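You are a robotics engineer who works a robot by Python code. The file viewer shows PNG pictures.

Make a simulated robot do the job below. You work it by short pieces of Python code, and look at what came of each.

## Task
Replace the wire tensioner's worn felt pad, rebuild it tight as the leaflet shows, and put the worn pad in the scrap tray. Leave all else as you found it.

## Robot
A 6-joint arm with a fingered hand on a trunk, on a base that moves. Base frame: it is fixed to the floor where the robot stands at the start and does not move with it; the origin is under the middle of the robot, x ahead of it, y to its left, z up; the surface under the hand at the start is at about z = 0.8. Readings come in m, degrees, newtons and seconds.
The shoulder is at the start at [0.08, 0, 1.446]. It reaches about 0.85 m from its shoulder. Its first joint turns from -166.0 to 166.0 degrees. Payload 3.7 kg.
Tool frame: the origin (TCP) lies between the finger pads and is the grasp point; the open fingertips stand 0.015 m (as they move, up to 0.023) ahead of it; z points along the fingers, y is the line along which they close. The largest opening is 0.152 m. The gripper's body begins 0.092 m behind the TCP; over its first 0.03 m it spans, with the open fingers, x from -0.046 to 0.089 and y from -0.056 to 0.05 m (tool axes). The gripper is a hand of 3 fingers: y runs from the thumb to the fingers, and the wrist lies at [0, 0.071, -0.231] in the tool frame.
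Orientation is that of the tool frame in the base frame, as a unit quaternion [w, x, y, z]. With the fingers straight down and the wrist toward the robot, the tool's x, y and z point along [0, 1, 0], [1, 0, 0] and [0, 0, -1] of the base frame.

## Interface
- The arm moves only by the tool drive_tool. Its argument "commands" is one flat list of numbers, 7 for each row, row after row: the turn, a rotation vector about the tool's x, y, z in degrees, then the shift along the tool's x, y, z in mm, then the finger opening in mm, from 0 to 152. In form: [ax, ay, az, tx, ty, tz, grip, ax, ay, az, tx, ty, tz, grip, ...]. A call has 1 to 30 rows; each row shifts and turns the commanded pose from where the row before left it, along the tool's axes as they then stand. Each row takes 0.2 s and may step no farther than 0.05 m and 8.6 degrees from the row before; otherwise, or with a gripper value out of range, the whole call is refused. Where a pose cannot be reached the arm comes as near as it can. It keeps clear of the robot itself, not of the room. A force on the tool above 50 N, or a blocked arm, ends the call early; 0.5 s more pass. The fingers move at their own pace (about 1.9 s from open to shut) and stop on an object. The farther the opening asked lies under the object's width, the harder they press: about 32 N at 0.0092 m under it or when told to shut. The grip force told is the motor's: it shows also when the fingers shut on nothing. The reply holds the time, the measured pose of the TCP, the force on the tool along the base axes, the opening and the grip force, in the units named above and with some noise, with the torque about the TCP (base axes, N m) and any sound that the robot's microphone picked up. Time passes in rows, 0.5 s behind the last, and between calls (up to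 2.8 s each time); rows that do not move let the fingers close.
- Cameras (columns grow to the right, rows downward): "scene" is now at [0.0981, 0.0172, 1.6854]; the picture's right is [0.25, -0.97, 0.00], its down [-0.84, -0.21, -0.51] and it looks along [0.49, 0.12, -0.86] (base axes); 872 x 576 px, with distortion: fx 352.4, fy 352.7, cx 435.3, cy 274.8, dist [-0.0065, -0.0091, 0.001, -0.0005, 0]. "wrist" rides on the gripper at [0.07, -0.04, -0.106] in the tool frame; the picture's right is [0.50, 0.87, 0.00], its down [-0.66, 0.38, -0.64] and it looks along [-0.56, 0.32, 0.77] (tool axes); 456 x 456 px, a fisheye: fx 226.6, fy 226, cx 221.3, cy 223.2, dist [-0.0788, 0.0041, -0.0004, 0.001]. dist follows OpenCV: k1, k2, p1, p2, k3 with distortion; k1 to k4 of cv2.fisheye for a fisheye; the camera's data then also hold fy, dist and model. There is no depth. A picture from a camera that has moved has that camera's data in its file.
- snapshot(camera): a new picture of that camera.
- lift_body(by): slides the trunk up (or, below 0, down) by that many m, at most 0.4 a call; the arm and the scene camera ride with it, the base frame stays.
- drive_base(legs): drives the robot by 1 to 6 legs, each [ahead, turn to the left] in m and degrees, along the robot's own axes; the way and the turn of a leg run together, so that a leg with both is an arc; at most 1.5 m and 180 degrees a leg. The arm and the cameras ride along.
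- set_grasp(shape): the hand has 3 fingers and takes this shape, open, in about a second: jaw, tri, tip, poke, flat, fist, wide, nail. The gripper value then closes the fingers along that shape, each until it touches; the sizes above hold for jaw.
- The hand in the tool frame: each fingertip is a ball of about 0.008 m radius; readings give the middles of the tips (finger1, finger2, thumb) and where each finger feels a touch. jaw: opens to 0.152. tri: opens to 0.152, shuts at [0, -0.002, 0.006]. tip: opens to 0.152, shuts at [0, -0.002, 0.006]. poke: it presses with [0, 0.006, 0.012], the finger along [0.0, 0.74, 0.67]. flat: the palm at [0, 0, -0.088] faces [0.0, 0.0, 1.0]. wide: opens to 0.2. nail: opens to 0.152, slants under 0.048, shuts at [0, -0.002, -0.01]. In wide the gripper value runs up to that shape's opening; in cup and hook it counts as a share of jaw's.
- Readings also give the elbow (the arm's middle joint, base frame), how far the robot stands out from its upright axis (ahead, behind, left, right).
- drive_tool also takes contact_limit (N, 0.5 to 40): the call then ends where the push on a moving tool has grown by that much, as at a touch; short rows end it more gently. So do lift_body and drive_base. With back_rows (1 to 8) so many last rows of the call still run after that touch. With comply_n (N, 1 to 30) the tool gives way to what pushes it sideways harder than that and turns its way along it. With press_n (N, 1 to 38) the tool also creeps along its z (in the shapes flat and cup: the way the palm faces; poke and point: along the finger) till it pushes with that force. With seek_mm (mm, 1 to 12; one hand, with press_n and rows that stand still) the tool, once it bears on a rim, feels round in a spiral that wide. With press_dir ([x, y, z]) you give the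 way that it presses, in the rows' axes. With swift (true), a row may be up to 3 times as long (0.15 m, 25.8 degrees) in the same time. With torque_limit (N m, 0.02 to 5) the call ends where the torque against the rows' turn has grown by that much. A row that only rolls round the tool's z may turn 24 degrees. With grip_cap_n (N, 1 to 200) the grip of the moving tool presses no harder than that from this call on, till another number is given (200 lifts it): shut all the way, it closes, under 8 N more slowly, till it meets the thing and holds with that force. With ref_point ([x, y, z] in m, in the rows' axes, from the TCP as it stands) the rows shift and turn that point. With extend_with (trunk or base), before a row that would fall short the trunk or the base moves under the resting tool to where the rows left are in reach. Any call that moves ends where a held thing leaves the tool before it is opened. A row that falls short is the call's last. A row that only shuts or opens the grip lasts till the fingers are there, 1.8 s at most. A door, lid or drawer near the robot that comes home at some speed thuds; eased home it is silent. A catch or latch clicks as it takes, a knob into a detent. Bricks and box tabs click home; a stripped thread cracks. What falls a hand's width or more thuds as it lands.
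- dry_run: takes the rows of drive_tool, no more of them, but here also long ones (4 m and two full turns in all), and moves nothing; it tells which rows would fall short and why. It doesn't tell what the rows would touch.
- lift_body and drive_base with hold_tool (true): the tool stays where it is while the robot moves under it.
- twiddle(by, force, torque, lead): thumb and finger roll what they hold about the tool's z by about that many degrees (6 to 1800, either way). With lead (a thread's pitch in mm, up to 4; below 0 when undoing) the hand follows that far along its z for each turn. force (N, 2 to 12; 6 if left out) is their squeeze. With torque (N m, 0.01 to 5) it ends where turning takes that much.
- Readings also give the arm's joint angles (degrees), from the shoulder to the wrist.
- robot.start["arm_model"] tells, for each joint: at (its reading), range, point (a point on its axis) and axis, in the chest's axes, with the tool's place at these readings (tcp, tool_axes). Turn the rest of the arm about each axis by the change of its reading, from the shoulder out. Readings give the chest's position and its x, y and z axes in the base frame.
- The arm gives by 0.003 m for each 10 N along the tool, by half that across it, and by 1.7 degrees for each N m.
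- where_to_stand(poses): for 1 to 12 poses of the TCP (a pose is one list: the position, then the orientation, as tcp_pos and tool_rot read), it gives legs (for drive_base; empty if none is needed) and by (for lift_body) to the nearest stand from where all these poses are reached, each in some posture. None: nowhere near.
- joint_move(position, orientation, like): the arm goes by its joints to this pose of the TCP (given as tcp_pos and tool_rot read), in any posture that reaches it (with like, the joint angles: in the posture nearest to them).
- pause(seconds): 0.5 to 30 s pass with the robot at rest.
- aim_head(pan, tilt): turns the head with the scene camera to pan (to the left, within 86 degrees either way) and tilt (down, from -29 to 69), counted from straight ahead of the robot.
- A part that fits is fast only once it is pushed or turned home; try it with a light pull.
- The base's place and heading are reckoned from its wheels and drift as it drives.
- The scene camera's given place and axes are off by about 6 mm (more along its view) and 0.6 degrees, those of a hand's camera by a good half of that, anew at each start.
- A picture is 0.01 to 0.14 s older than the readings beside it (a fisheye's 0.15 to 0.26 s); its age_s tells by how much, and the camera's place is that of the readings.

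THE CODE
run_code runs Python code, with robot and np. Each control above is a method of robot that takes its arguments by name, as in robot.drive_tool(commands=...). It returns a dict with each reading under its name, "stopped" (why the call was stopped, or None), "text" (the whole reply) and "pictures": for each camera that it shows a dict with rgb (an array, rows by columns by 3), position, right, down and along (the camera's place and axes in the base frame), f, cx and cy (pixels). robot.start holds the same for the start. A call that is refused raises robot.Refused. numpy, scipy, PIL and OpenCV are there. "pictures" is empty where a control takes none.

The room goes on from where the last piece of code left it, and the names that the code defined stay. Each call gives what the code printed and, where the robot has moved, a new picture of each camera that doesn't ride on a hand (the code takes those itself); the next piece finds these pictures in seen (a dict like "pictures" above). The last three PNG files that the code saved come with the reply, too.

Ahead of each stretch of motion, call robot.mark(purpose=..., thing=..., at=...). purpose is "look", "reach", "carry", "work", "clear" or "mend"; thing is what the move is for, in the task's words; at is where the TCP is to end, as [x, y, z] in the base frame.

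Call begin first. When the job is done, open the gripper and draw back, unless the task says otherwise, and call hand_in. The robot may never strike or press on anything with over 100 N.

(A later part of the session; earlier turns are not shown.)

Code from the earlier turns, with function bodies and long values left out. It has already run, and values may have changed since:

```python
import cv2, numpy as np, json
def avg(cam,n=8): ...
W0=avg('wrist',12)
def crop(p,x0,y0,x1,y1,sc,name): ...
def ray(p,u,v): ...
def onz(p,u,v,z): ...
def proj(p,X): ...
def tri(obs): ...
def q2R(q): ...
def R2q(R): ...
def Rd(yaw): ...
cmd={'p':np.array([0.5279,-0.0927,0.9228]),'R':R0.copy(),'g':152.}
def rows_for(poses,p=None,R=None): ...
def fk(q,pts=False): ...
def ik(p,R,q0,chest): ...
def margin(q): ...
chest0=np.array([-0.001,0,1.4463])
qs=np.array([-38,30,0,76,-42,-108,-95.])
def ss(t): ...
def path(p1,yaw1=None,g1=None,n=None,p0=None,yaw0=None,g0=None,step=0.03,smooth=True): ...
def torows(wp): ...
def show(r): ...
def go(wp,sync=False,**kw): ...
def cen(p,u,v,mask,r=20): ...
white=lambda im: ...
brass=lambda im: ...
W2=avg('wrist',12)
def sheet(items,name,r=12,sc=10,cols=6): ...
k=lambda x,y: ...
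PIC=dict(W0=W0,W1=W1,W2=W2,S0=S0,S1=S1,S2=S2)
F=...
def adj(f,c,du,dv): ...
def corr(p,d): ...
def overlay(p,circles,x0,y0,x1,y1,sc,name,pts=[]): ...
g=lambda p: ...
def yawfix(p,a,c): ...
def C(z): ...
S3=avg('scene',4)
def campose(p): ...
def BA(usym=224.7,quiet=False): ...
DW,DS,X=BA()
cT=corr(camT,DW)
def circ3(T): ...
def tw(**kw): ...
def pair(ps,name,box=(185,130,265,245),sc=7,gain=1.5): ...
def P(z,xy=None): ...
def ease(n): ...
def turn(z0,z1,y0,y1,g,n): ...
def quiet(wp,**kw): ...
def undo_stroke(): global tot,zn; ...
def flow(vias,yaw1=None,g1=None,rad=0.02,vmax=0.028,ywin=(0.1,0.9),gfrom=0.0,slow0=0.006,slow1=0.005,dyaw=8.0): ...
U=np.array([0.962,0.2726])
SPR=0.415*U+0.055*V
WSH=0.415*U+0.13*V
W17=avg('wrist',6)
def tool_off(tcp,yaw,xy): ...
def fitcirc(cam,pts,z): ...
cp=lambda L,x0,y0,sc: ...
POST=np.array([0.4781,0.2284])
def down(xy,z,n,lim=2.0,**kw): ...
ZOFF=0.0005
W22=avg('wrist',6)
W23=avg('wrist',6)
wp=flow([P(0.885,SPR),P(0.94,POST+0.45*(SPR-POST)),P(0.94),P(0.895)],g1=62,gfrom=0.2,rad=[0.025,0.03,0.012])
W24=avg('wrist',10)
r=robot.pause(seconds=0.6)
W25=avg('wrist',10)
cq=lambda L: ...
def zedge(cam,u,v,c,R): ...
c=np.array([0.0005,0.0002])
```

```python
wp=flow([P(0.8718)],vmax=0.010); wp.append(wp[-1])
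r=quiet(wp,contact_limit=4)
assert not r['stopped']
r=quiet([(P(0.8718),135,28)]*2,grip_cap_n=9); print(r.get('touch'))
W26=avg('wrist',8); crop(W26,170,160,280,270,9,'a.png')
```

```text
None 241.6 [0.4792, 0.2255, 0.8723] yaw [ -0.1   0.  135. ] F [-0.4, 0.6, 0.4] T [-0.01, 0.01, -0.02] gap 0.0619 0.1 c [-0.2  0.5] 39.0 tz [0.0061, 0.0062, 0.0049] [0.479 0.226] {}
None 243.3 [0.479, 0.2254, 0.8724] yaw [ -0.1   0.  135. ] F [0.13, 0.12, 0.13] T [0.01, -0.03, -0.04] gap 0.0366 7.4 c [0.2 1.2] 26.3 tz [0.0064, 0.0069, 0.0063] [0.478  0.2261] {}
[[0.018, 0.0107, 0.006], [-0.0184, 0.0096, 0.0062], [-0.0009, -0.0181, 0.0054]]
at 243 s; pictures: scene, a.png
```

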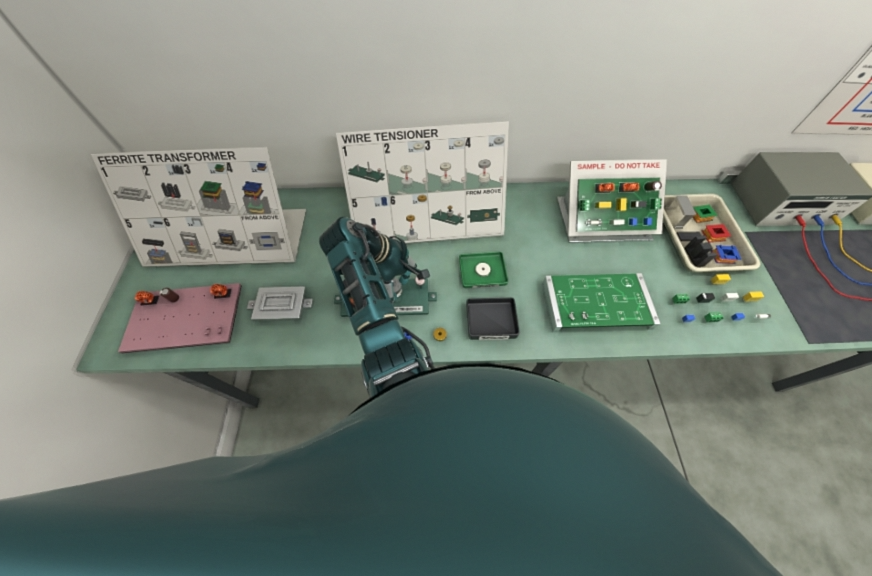

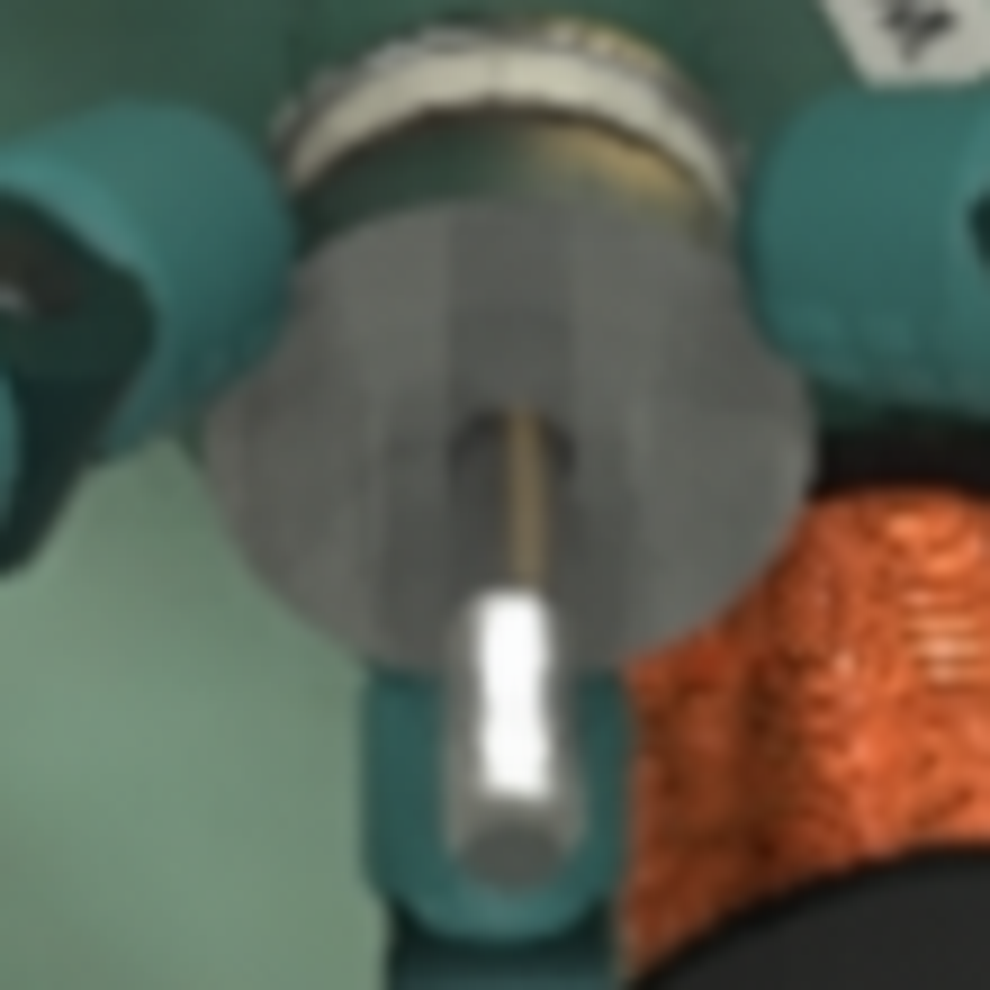

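```python
robot.mark(purpose='carry',thing="wire tensioner's washer",at=[*WSH,0.814])
wp=path(P(0.927),n=11,smooth=False)
r=quiet(wp,contact_limit=6)
assert not r['stopped']
W27=avg('wrist',8)
wp=flow([P(0.936),P(0.93,POST+0.45*(WSH-POST)),P(0.875,WSH),P(0.826,WSH)],rad=[0.008,0.03,0.03],vmax=0.022,slow0=0.005); wp.append(wp[-1])
print(robot.dry_run(commands=torows(wp))['text'])
crop(W27,170,130,280,250,8,'a.png')
```

```text
None 245.9 [0.4796, 0.2275, 0.9261] yaw [ -0.1   0.  135. ] F [-0.4, 0.0, -0.4] T [-0.01, 0.02, 0.04] gap 0.036 8.9 c [-0.2  1. ] 26.1 tz [0.0062, 0.0069, 0.0063] [0.4791 0.2283] {}
every row is in reach
fingertips at the last pose, as now bent (base frame): [[0.339, 0.23, 0.819], [0.371, 0.262, 0.819], [0.382, 0.219, 0.819]]
at 246 s; pictures: scene, a.png
```

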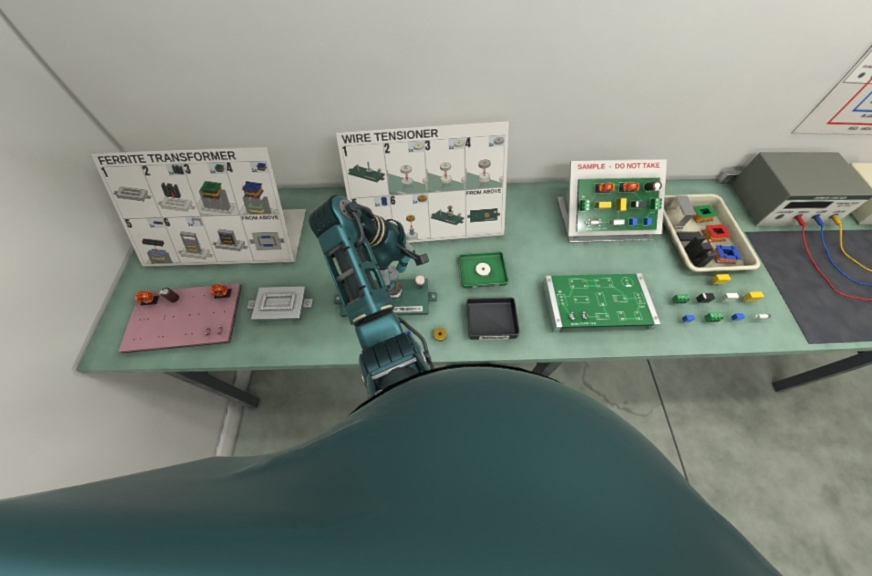

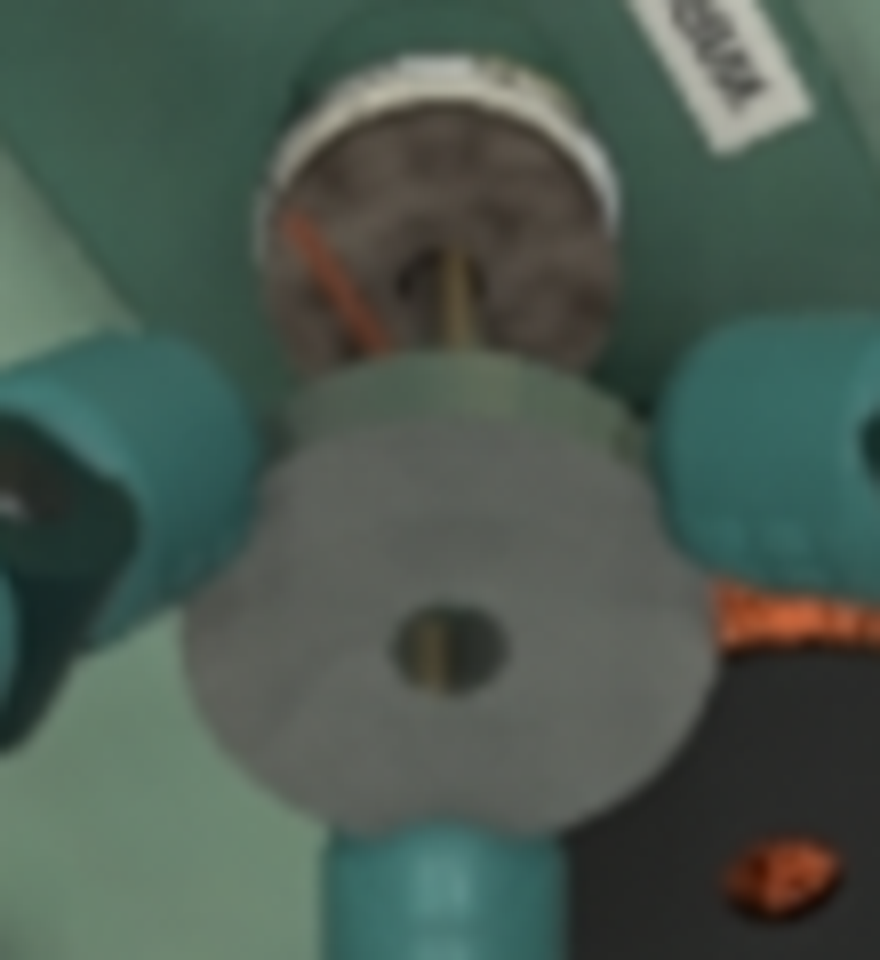

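```python
r=quiet(wp)
r=down(WSH,0.808,9,lim=2.5)
W28=avg('wrist',6)
assert r['stopped']
robot.mark(purpose='clear',thing="wire tensioner's washer",at=[*WSH,0.86])
r=quiet([(cmd['p'].copy(),135,58)]); WSH_tcp=np.array(r['tcp_pos']); WSH_z=cmd['p'][2]
W29=avg('wrist',6)
robot.mark(purpose='reach',thing="worn felt pad",at=[*POST,0.862])
wp=flow([P(0.875,WSH),P(0.937,POST+0.45*(WSH-POST)),P(0.937),P(0.885)],g1=60,gfrom=0.2,rad=[0.025,0.03,0.012],vmax=0.024); wp+=[wp[-1]]*4
r=quiet(wp)
W30=avg('wrist',10); print(campose(W30))
pair([W28,W29],'b.png',box=(175,160,275,250),sc=5,gain=1.2)
crop(W30,175,135,275,245,10,'a.png')
```

```text
None 248.7 [0.3636, 0.2374, 0.825] yaw [ -0.1   0.  135. ] F [0.0, 0.0, -0.8] T [0.0, 0.01, 0.01] gap 0.036 9.1 c [-0.2  1. ] 26.1 tz [0.0062, 0.0069, 0.0063] [0.3631 0.2382] {}
stopped in row 7: the force on the tool changed by as much as was asked; the commanded pose now lies on the row's line, as far along as the tool got 250.7 [0.3639, 0.2368, 0.8146] yaw [ -0.2   0.1 135. ] F [0.9, -0.9, -0.5] T [0.01, -0.03, 0.03] gap 0.0358 8.9 c [-0.2  1. ] 26.1 tz [0.0062, 0.0069, 0.0063] [0.3634 0.2376] {}
None 252.0 [0.3648, 0.2362, 0.816] yaw [ -0.1   0.  135. ] F [-0.13, -0.32, 0.21] T [0.02, 0.0, -0.02] gap 0.0609 0.0 c [-2.6  1.6] 38.5 tz [0.0056, 0.0057, 0.0062] [0.3655 0.2392] {}
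None 255.6 [0.4763, 0.227, 0.8861] yaw [ -0.1   0.  135. ] F [-0.26, -0.24, -0.2] T [-0.01, -0.01, -0.05] gap 0.0605 0.0 c [0.3 0.5] 38.3 tz [0.0065, 0.0057, 0.0059] [0.4757 0.2272] {}
(array([0.4771, 0.2279, 0.8863]), array([ -0.094 ,   0.1797, 134.9001]))
at 256 s; pictures: scene, b.png, a.png
```

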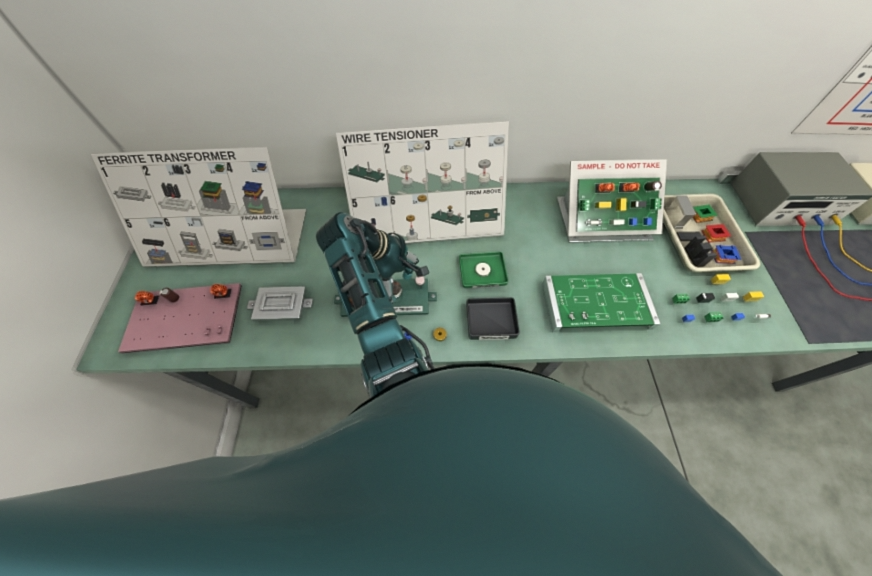

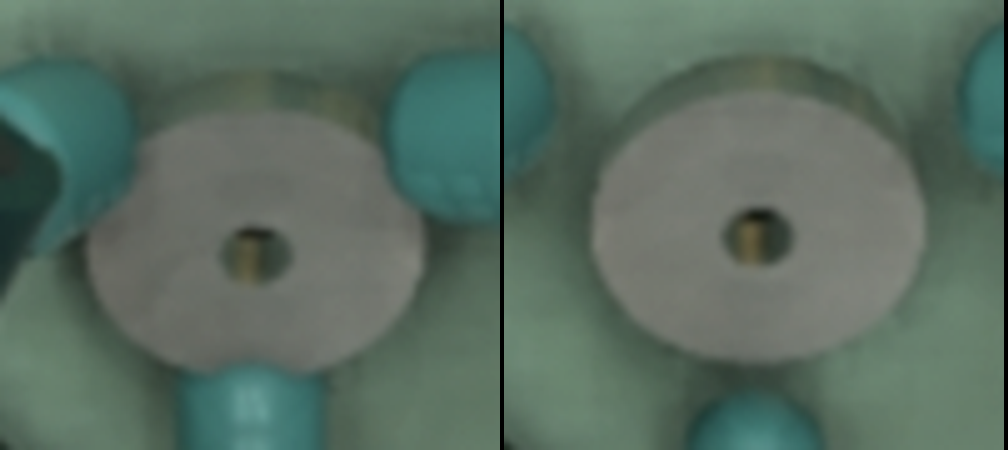

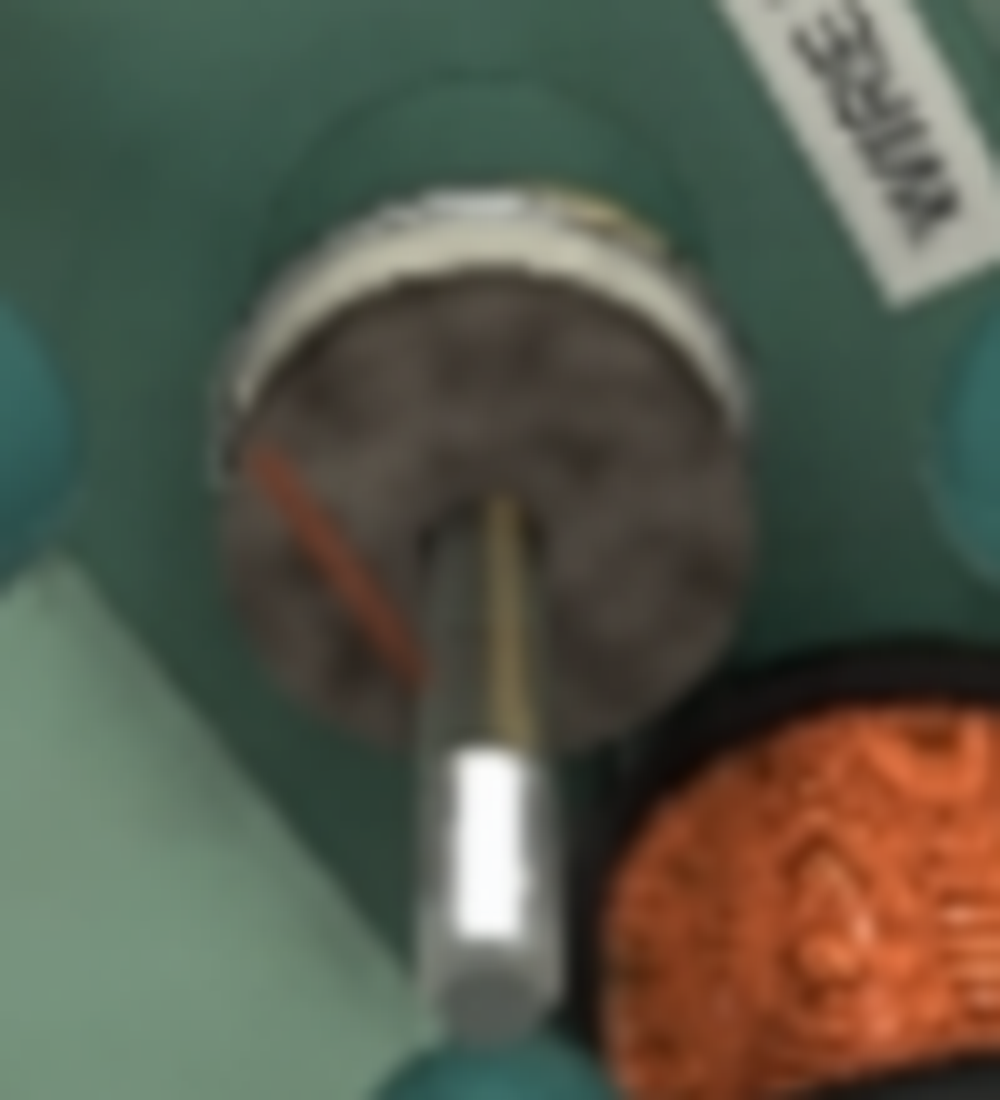

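```python
c30=lambda L:cp(L,175,135,10)
Z=0.8858
for nm,L,zs in [('post',[(416,975),(566,975),(491,1040)],(-.022,-.020,-.018)),('pad',[(218,530),(760,530),(490,283),(330,735),(660,720),(290,365),(690,365)],(.024,.026,.028))]:
    for z in zs:
        c,rr=fitcirc(cT,c30(L),z); print(nm,z,round(Z-z,4),(c*1000).round(1),round(rr*2000,1))
for c in (np.array([-0.0005,0.0]),np.array([0.0003,-0.0005])):
  for y in (283,265,218,190):
    u,v=c30([(487,y)])[0]; print(y,[float(round(Z-zedge(cT,u,v,c,R),4)) for R in (0.019,0.0195,0.020,0.021)])
print(W30['rgb'][150:170,220:227].astype(float).mean(1).round().astype(int).tolist())
print(W26['rgb'][160:186,222:229].astype(float).mean(1).round().astype(int).tolist())
crop(W2,245,220,295,260,20,'a.png'); crop(W17,0,175,35,235,16,'b.png')
```

```text
post -0.022 0.9078 [ 1.3 -1.8] 7.8
post -0.02 0.9058 [-0.3 -0.8] 8.0
post -0.018 0.9038 [-1.9  0.1] 8.2
pad 0.024 0.8618 [ 0.  -0.9] 38.3
pad 0.026 0.8598 [-1.  -0.3] 38.9
pad 0.028 0.8578 [-2.1  0.3] 39.5
283 [0.858, 0.8591, 0.8601, 0.8623]
265 [0.855, 0.8561, 0.8572, 0.8595]
218 [0.8467, 0.8479, 0.8491, 0.8515]
190 [0.8414, 0.8426, 0.8438, 0.8463]
283 [0.86, 0.8611, 0.8622, 0.8644]
265 [0.8571, 0.8582, 0.8593, 0.8616]
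218 [0.849, 0.8501, 0.8513, 0.8537]
190 [0.8437, 0.8449, 0.8461, 0.8486]
[[61, 89, 76], [60, 86, 74], [62, 82, 70], [84, 97, 87], [138, 145, 137], [175, 179, 172], [172, 175, 165], [178, 179, 165], [186, 186, 168], [188, 187, 167], [173, 170, 153], [127, 124, 108], [83, 78, 67], [70, 64, 54], [75, 69, 59], [80, 73, 64], [79, 72, 64], [76, 69, 61], [72, 65, 57], [68, 61, 53]]
[[64, 84, 71], [65, 79, 66], [72, 80, 69], [89, 93, 83], [113, 114, 102], [140, 139, 125], [167, 166, 149], [182, 180, 161], [186, 184, 165], [180, 177, 159], [145, 142, 126], [100, 97, 83], [69, 66, 55], [62, 62, 51], [64, 67, 56], [65, 72, 59], [66, 75, 62], [67, 78, 65], [68, 80, 67], [69, 81, 69], [70, 82, 71], [74, 83, 74], [80, 87, 79], [85, 90, 84], [88, 91, 86], [87, 90, 85]]
at 256 s; pictures: a.png, b.png
```

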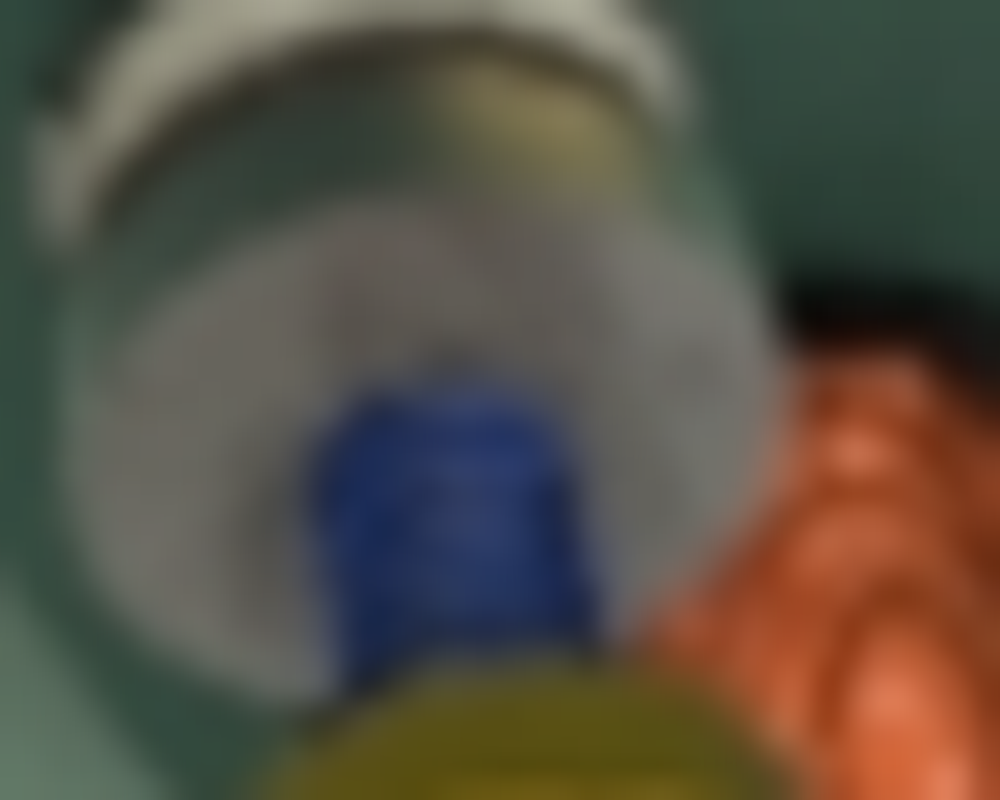

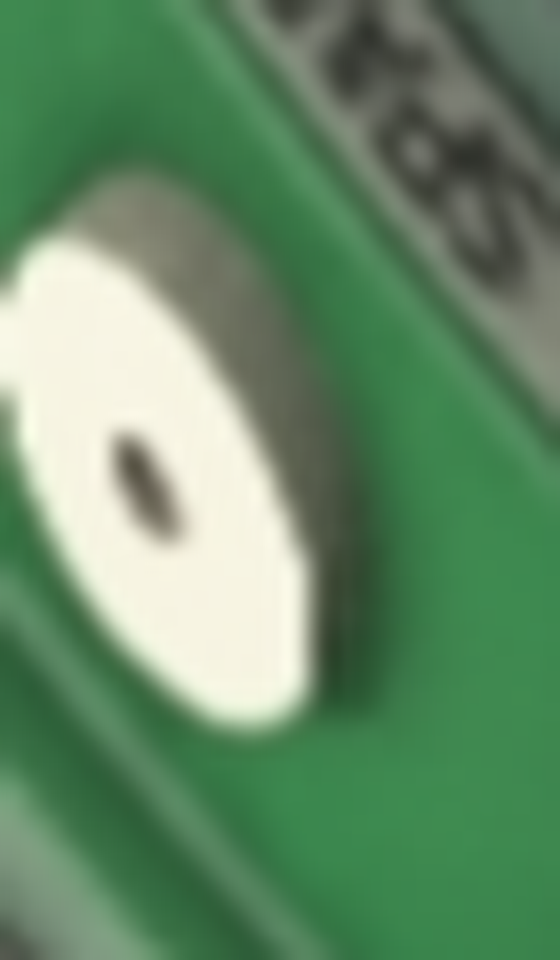

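```python
robot.mark(purpose='reach',thing="worn felt pad",at=[*POST,0.866])
POST=np.array([0.4785,0.2282])
wp=flow([P(0.8655)],g1=54,vmax=0.010); wp+=[wp[-1]]*2
r=quiet(wp,contact_limit=4)
assert not r['stopped']
W31=avg('wrist',10); print(campose(W31))
overlay(cT|{'rgb':W31['rgb']},[((0,0,0.0055),0.0195,'cyan'),((0,0,0.0055-0.045),0.004,'cyan')],170,160,280,280,9,'a.png')
```

```text
None 257.0 [0.4783, 0.2275, 0.8655] yaw [ -0.1   0.  135. ] F [-0.02, -0.22, 0.17] T [0.03, 0.0, -0.02] gap 0.0526 0.1 c [-0.5 -0.4] 35.7 tz [0.0057, 0.0068, 0.0069] [0.4789 0.2275] {}
(array([0.4785, 0.229 , 0.8664]), array([ -0.0365,   0.1618, 134.9003]))
at 257 s; pictures: scene, a.png
```

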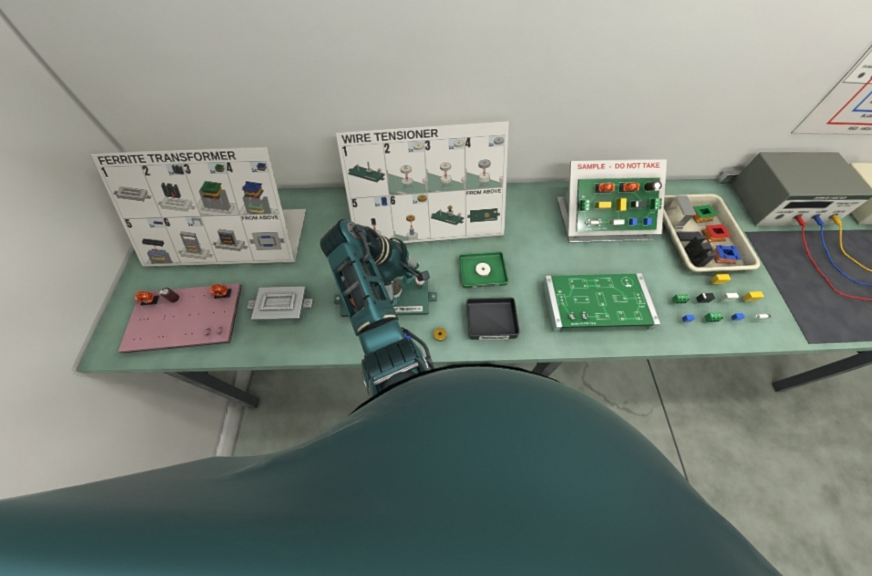

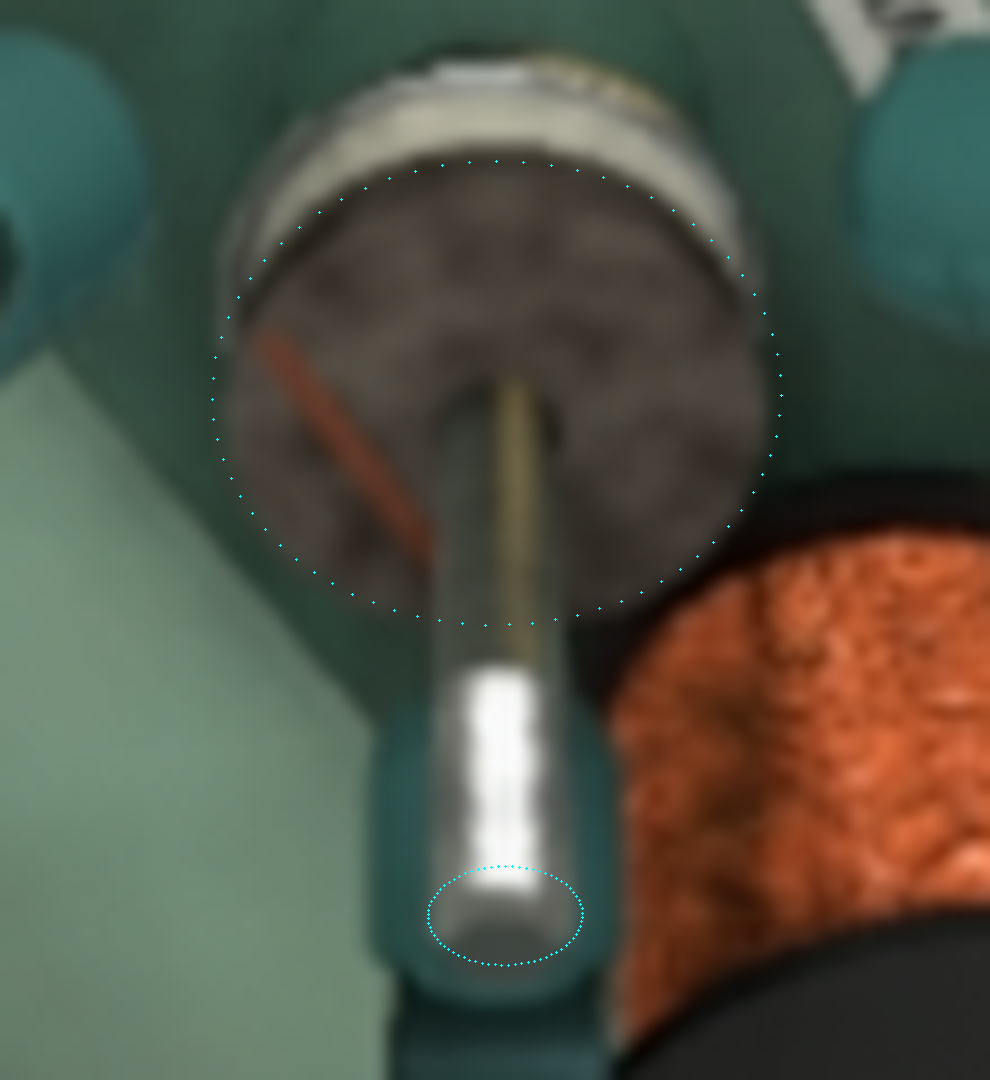

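```python
r=quiet([(P(0.8655),135,26)]*2,grip_cap_n=4); print(r.get('touch'))
W32=avg('wrist',6)
robot.mark(purpose='carry',thing="worn felt pad",at=[0.475,-0.035,0.82])
wp=path(P(0.8815),n=4,smooth=False)
r=quiet(wp,contact_limit=4); print(r.get('touch'))
W33=avg('wrist',8); pair([W32,W33],'a.png',box=(180,140,270,260),sc=7,gain=1.2)
```

```text
None 258.1 [0.4783, 0.2275, 0.8655] yaw [ -0.1   0.  135. ] F [-0.1, -0.01, 0.0] T [0.01, -0.03, 0.02] gap 0.0311 4.1 c [-0.3  0. ] 24.0 tz [0.0058, 0.0067, 0.0055] [0.4785 0.2277] {}
[[0.0157, 0.0101, 0.006], [-0.0158, 0.0095, 0.0054], [-0.0008, -0.018, 0.0067]]
None 259.4 [0.4776, 0.2274, 0.8823] yaw [ -0.1   0.1 135. ] F [-0.3, -0.3, 0.4] T [-0.03, -0.02, -0.01] gap 0.031 4.0 c [-0.3  0. ] 24.0 tz [0.0058, 0.0069, 0.0055] [0.4778 0.2277] {}
[[0.0157, 0.01, 0.006], [-0.016, 0.0099, 0.0072], [-0.001, -0.0179, 0.0065]]
at 259 s; pictures: scene, a.png
```

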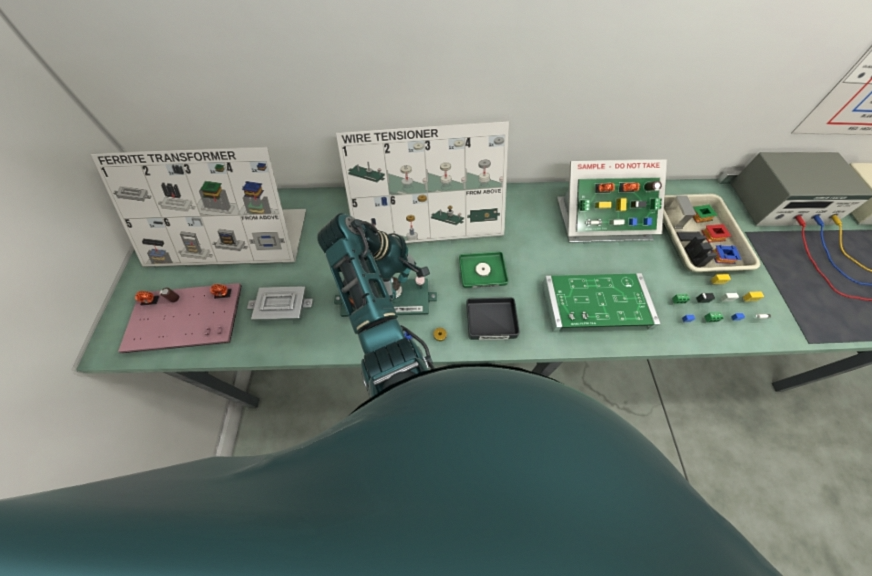

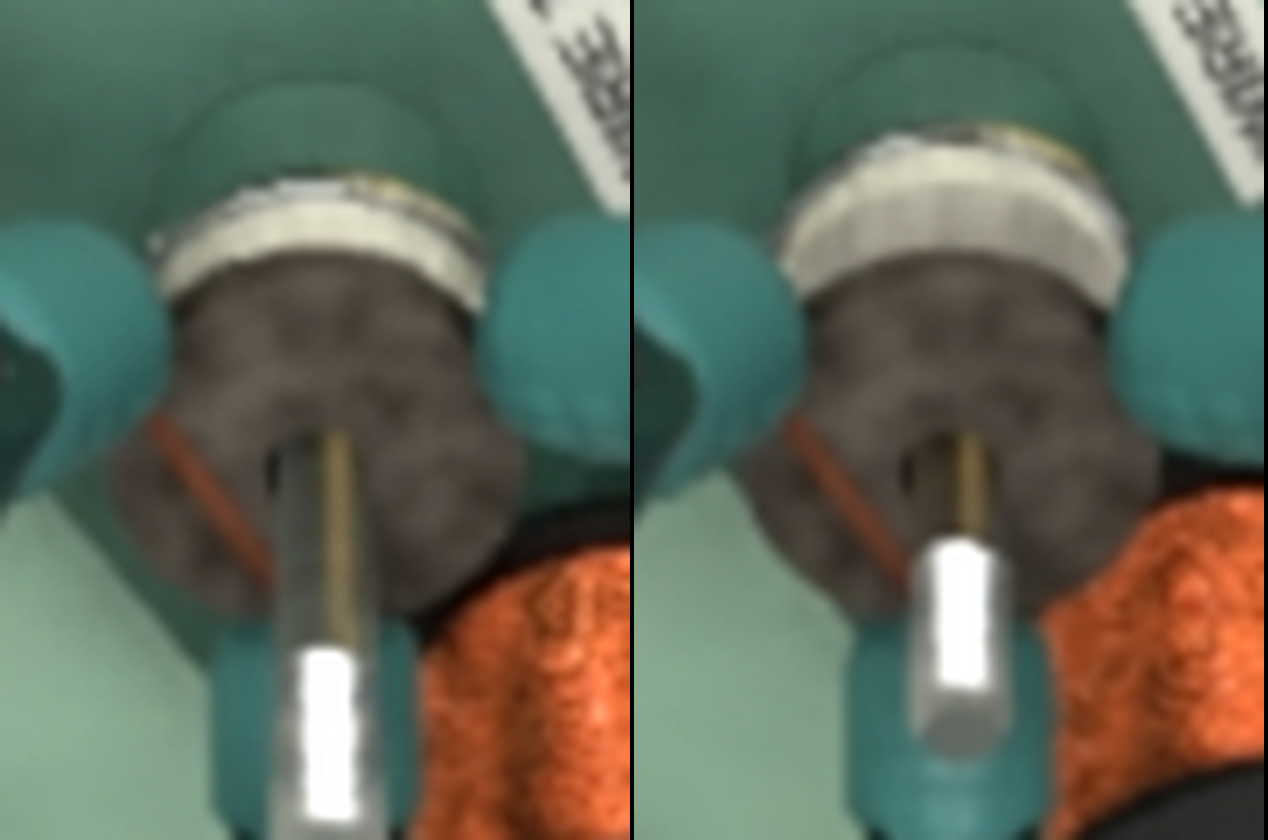

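```python
Sc=corr(S3,DS)
cs=[onz(corr(W0,DW),*uv,.822) for uv in [(349/2,22/2),(560/2,62/2),(492/2,268/2),(295/2,228/2)]]; print(np.round(cs,3),np.mean(cs,0))
print([onz(Sc,*uv,.822).round(3) for uv in [(466.5,299.5),(513.5,298),(519,333.5),(469,335)]])
for c in ('W0','W2','S2'): print(onz(corr(PIC[c],DW if c[0]=='W' else DS),*F['pad'][c],0.811))
SCR=np.mean(cs,0)[:2]
wp=path(P(0.918),n=7,smooth=False)
r=quiet(wp,contact_limit=4)
assert not r['stopped']
wp=flow([P(0.936),P(0.925,POST+0.6*(SCR-POST)),P(0.875,SCR),P(0.83,SCR)],rad=[0.012,0.04,0.03],vmax=0.032,slow0=0.006); wp.append(wp[-1])
print(robot.dry_run(commands=torows(wp))['text'])
r=quiet(wp)
W34=avg('wrist',6); crop(W34,0,0,456,456,2.4,'a.png')
```

```text
[[ 0.413  0.02   0.822]
 [ 0.506  0.047  0.822]
 [ 0.538 -0.066  0.822]
 [ 0.444 -0.091  0.822]] [ 0.4752 -0.0224  0.822 ]
[array([0.505, 0.048, 0.822]), array([ 0.537, -0.067,  0.822]), array([ 0.446, -0.092,  0.822]), array([0.414, 0.023, 0.822])]
[0.6116 0.0228 0.811 ]
[0.613  0.0243 0.811 ]
[0.6125 0.0241 0.811 ]
None 261.2 [0.4782, 0.2253, 0.9208] yaw [ -0.2   0.1 135. ] F [0.4, 0.3, -0.7] T [0.05, -0.02, -0.01] gap 0.031 3.2 c [-0.3  0. ] 24.0 tz [0.0058, 0.0069, 0.0055] [0.4784 0.2256] {}
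every row is in reach
fingertips at the last pose, as now bent (base frame): [[0.452, -0.03, 0.825], [0.482, 0.0, 0.824], [0.492, -0.041, 0.826]]
None 264.5 [0.4747, -0.0245, 0.8314] yaw [  0.3   0.4 135.2] F [-1.2, 0.1, -0.5] T [-0.02, 0.0, 0.04] gap 0.0316 3.7 c [-0.1 -0.1] 23.9 tz [0.0058, 0.005, 0.0055] [ 0.4749 -0.0244] {}
at 265 s; pictures: scene, a.png
```

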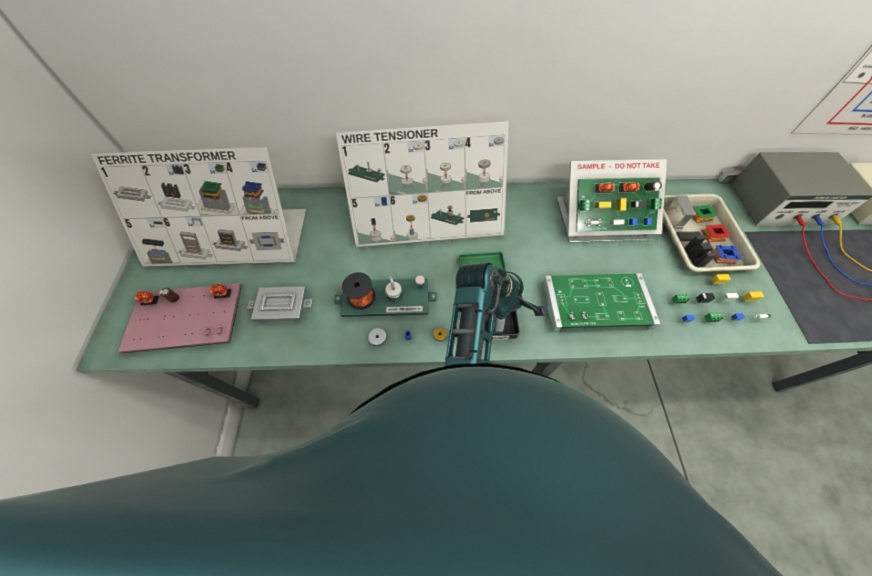

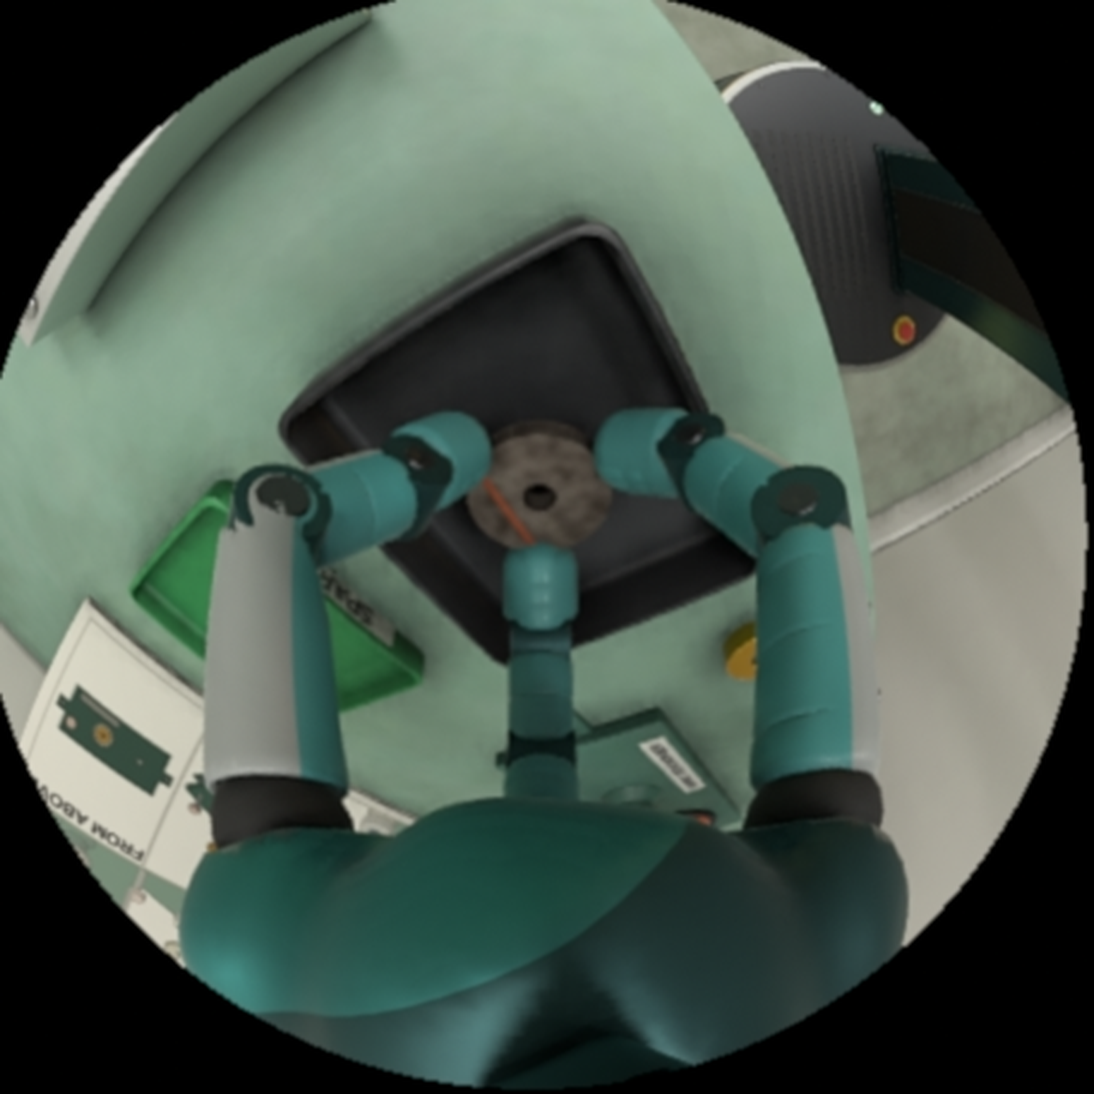

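```python
SCR2=SCR+0.004*U
cmd_start=cmd['p'].copy()
wp=path(P(0.824,SCR2),n=2,smooth=False); wp+=path(P(0.810,SCR2),p0=P(0.824,SCR2),n=7,smooth=False)
r=quiet(wp,contact_limit=2.5)
assert r['stopped']
cmd['p']=P(r['tcp_pos'][2]-ZOFF,SCR2); SCR_z=r['tcp_pos'][2]
robot.mark(purpose='clear',thing="worn felt pad",at=[*SCR2,0.85])
r=quiet([(cmd['p'].copy(),135,43)]); W35=avg('wrist',6)
PAD=np.array([0.6122,0.0248])
robot.mark(purpose='reach',thing="new felt pad",at=[*PAD,0.817])
wp=flow([P(0.868,SCR2),P(0.868,PAD),P(0.845,PAD)],yaw1=165,g1=54,gfrom=0.25,rad=[0.02,0.018],ywin=(0.2,0.9),vmax=0.026); wp+=[wp[-1]]*4
print(robot.dry_run(commands=torows(wp)+torows(wp[-1:])[:0])['text'])
print(ik(P(0.815,PAD),Rd(165),qs,chest0+[0,0,-0.059]))
crop(W35,130,110,320,300,5,'a.png')
```

```text
stopped in row 7: the force on the tool changed by as much as was asked; the commanded pose now lies on the row's line, as far along as the tool got 266.5 [0.4806, -0.0239, 0.82] yaw [  0.1   0.3 135. ] F [-0.3, 0.4, 0.6] T [0.03, 0.01, 0.0] gap 0.0317 4.1 c [-0.1 -0.1] 23.9 tz [0.0058, 0.005, 0.0055] [ 0.4808 -0.0238] {}
None 267.9 [0.4806, -0.0238, 0.8199] yaw [  0.1   0.3 135. ] F [-0.06, 0.04, 0.64] T [0.02, 0.01, 0.0] gap 0.0435 0.0 c [0.2 0.8] 31.2 tz [0.006, 0.0055, 0.0056] [ 0.4799 -0.0234] {}
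every row is in reach
fingertips at the last pose, as now bent (base frame): [[0.59, 0.001, 0.84], [0.605, 0.053, 0.84], [0.641, 0.016, 0.84]]
(array([  -5.2985,   32.5483,    0.    ,   49.0563,  -18.4146,  -44.9117, -150.9079]), np.float64(1.8746531933260836e-12))
at 268 s; pictures: scene, a.png
```

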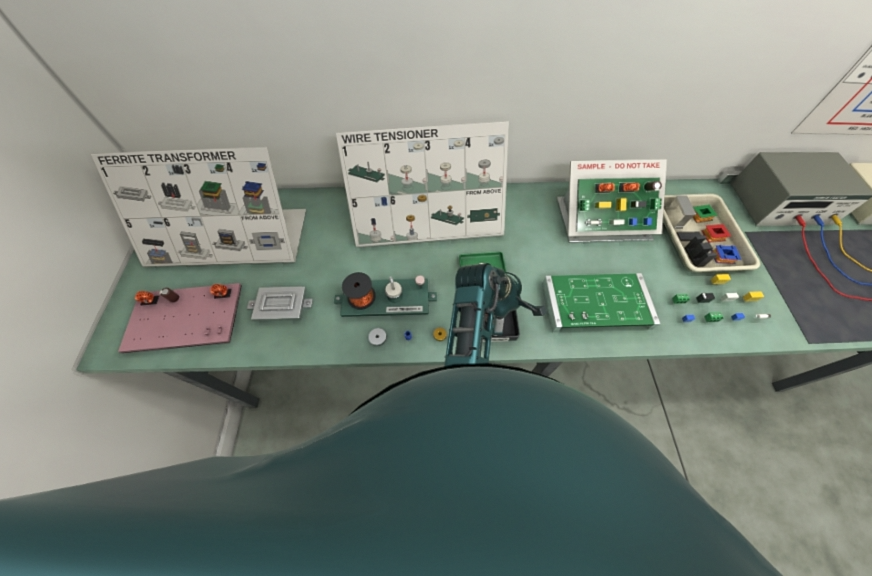

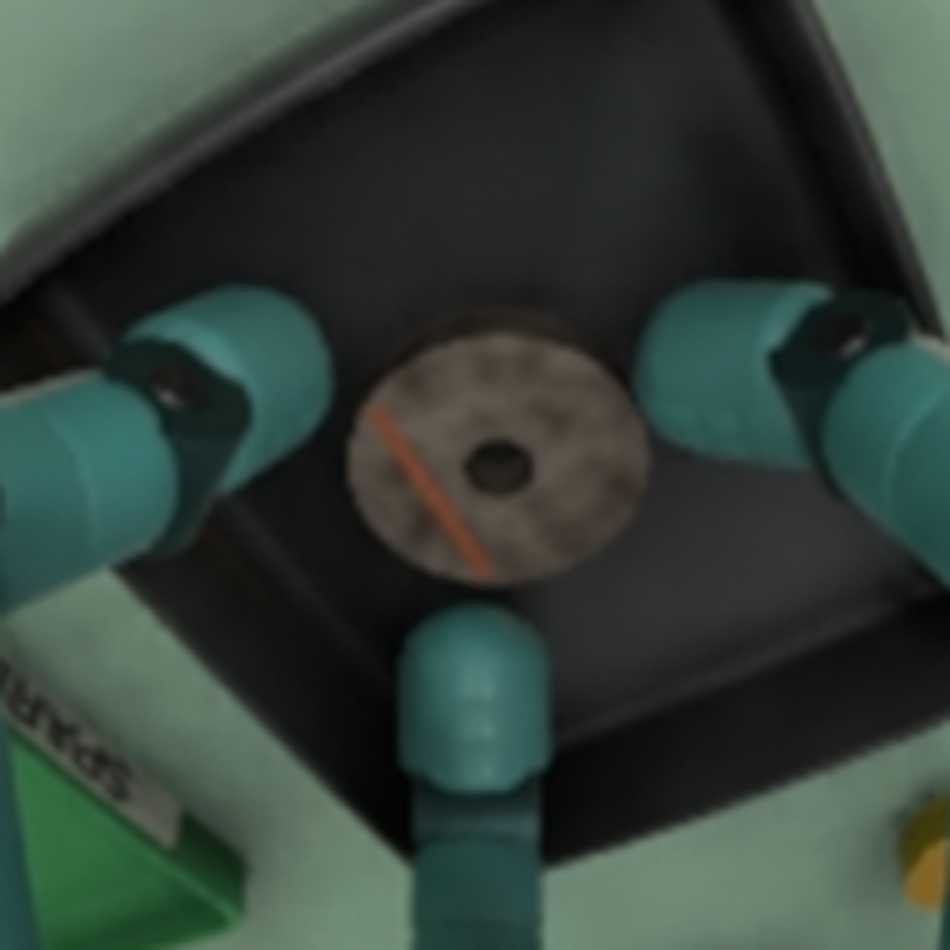

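```python
r=quiet(wp)
W36=avg('wrist',10); print(campose(W36))
crop(W36,0,0,456,456,2.4,'b.png')
overlay(cT|{'rgb':W36['rgb']},[((0,0,0.032),0.0195,'cyan')],175,135,275,235,10,'a.png')
```

```text
None 271.2 [0.6114, 0.0242, 0.8458] yaw [  0.1   0.1 164.9] F [-0.3, -0.15, 0.03] T [-0.01, 0.0, 0.01] gap 0.0535 0.1 c [-0.6 -0.3] 35.1 tz [0.0066, 0.0057, 0.0067] [0.6119 0.0247] {}
(array([0.6111, 0.0244, 0.8447]), array([  0.2785,   0.2008, 164.8997]))
at 271 s; pictures: scene, b.png, a.png
```

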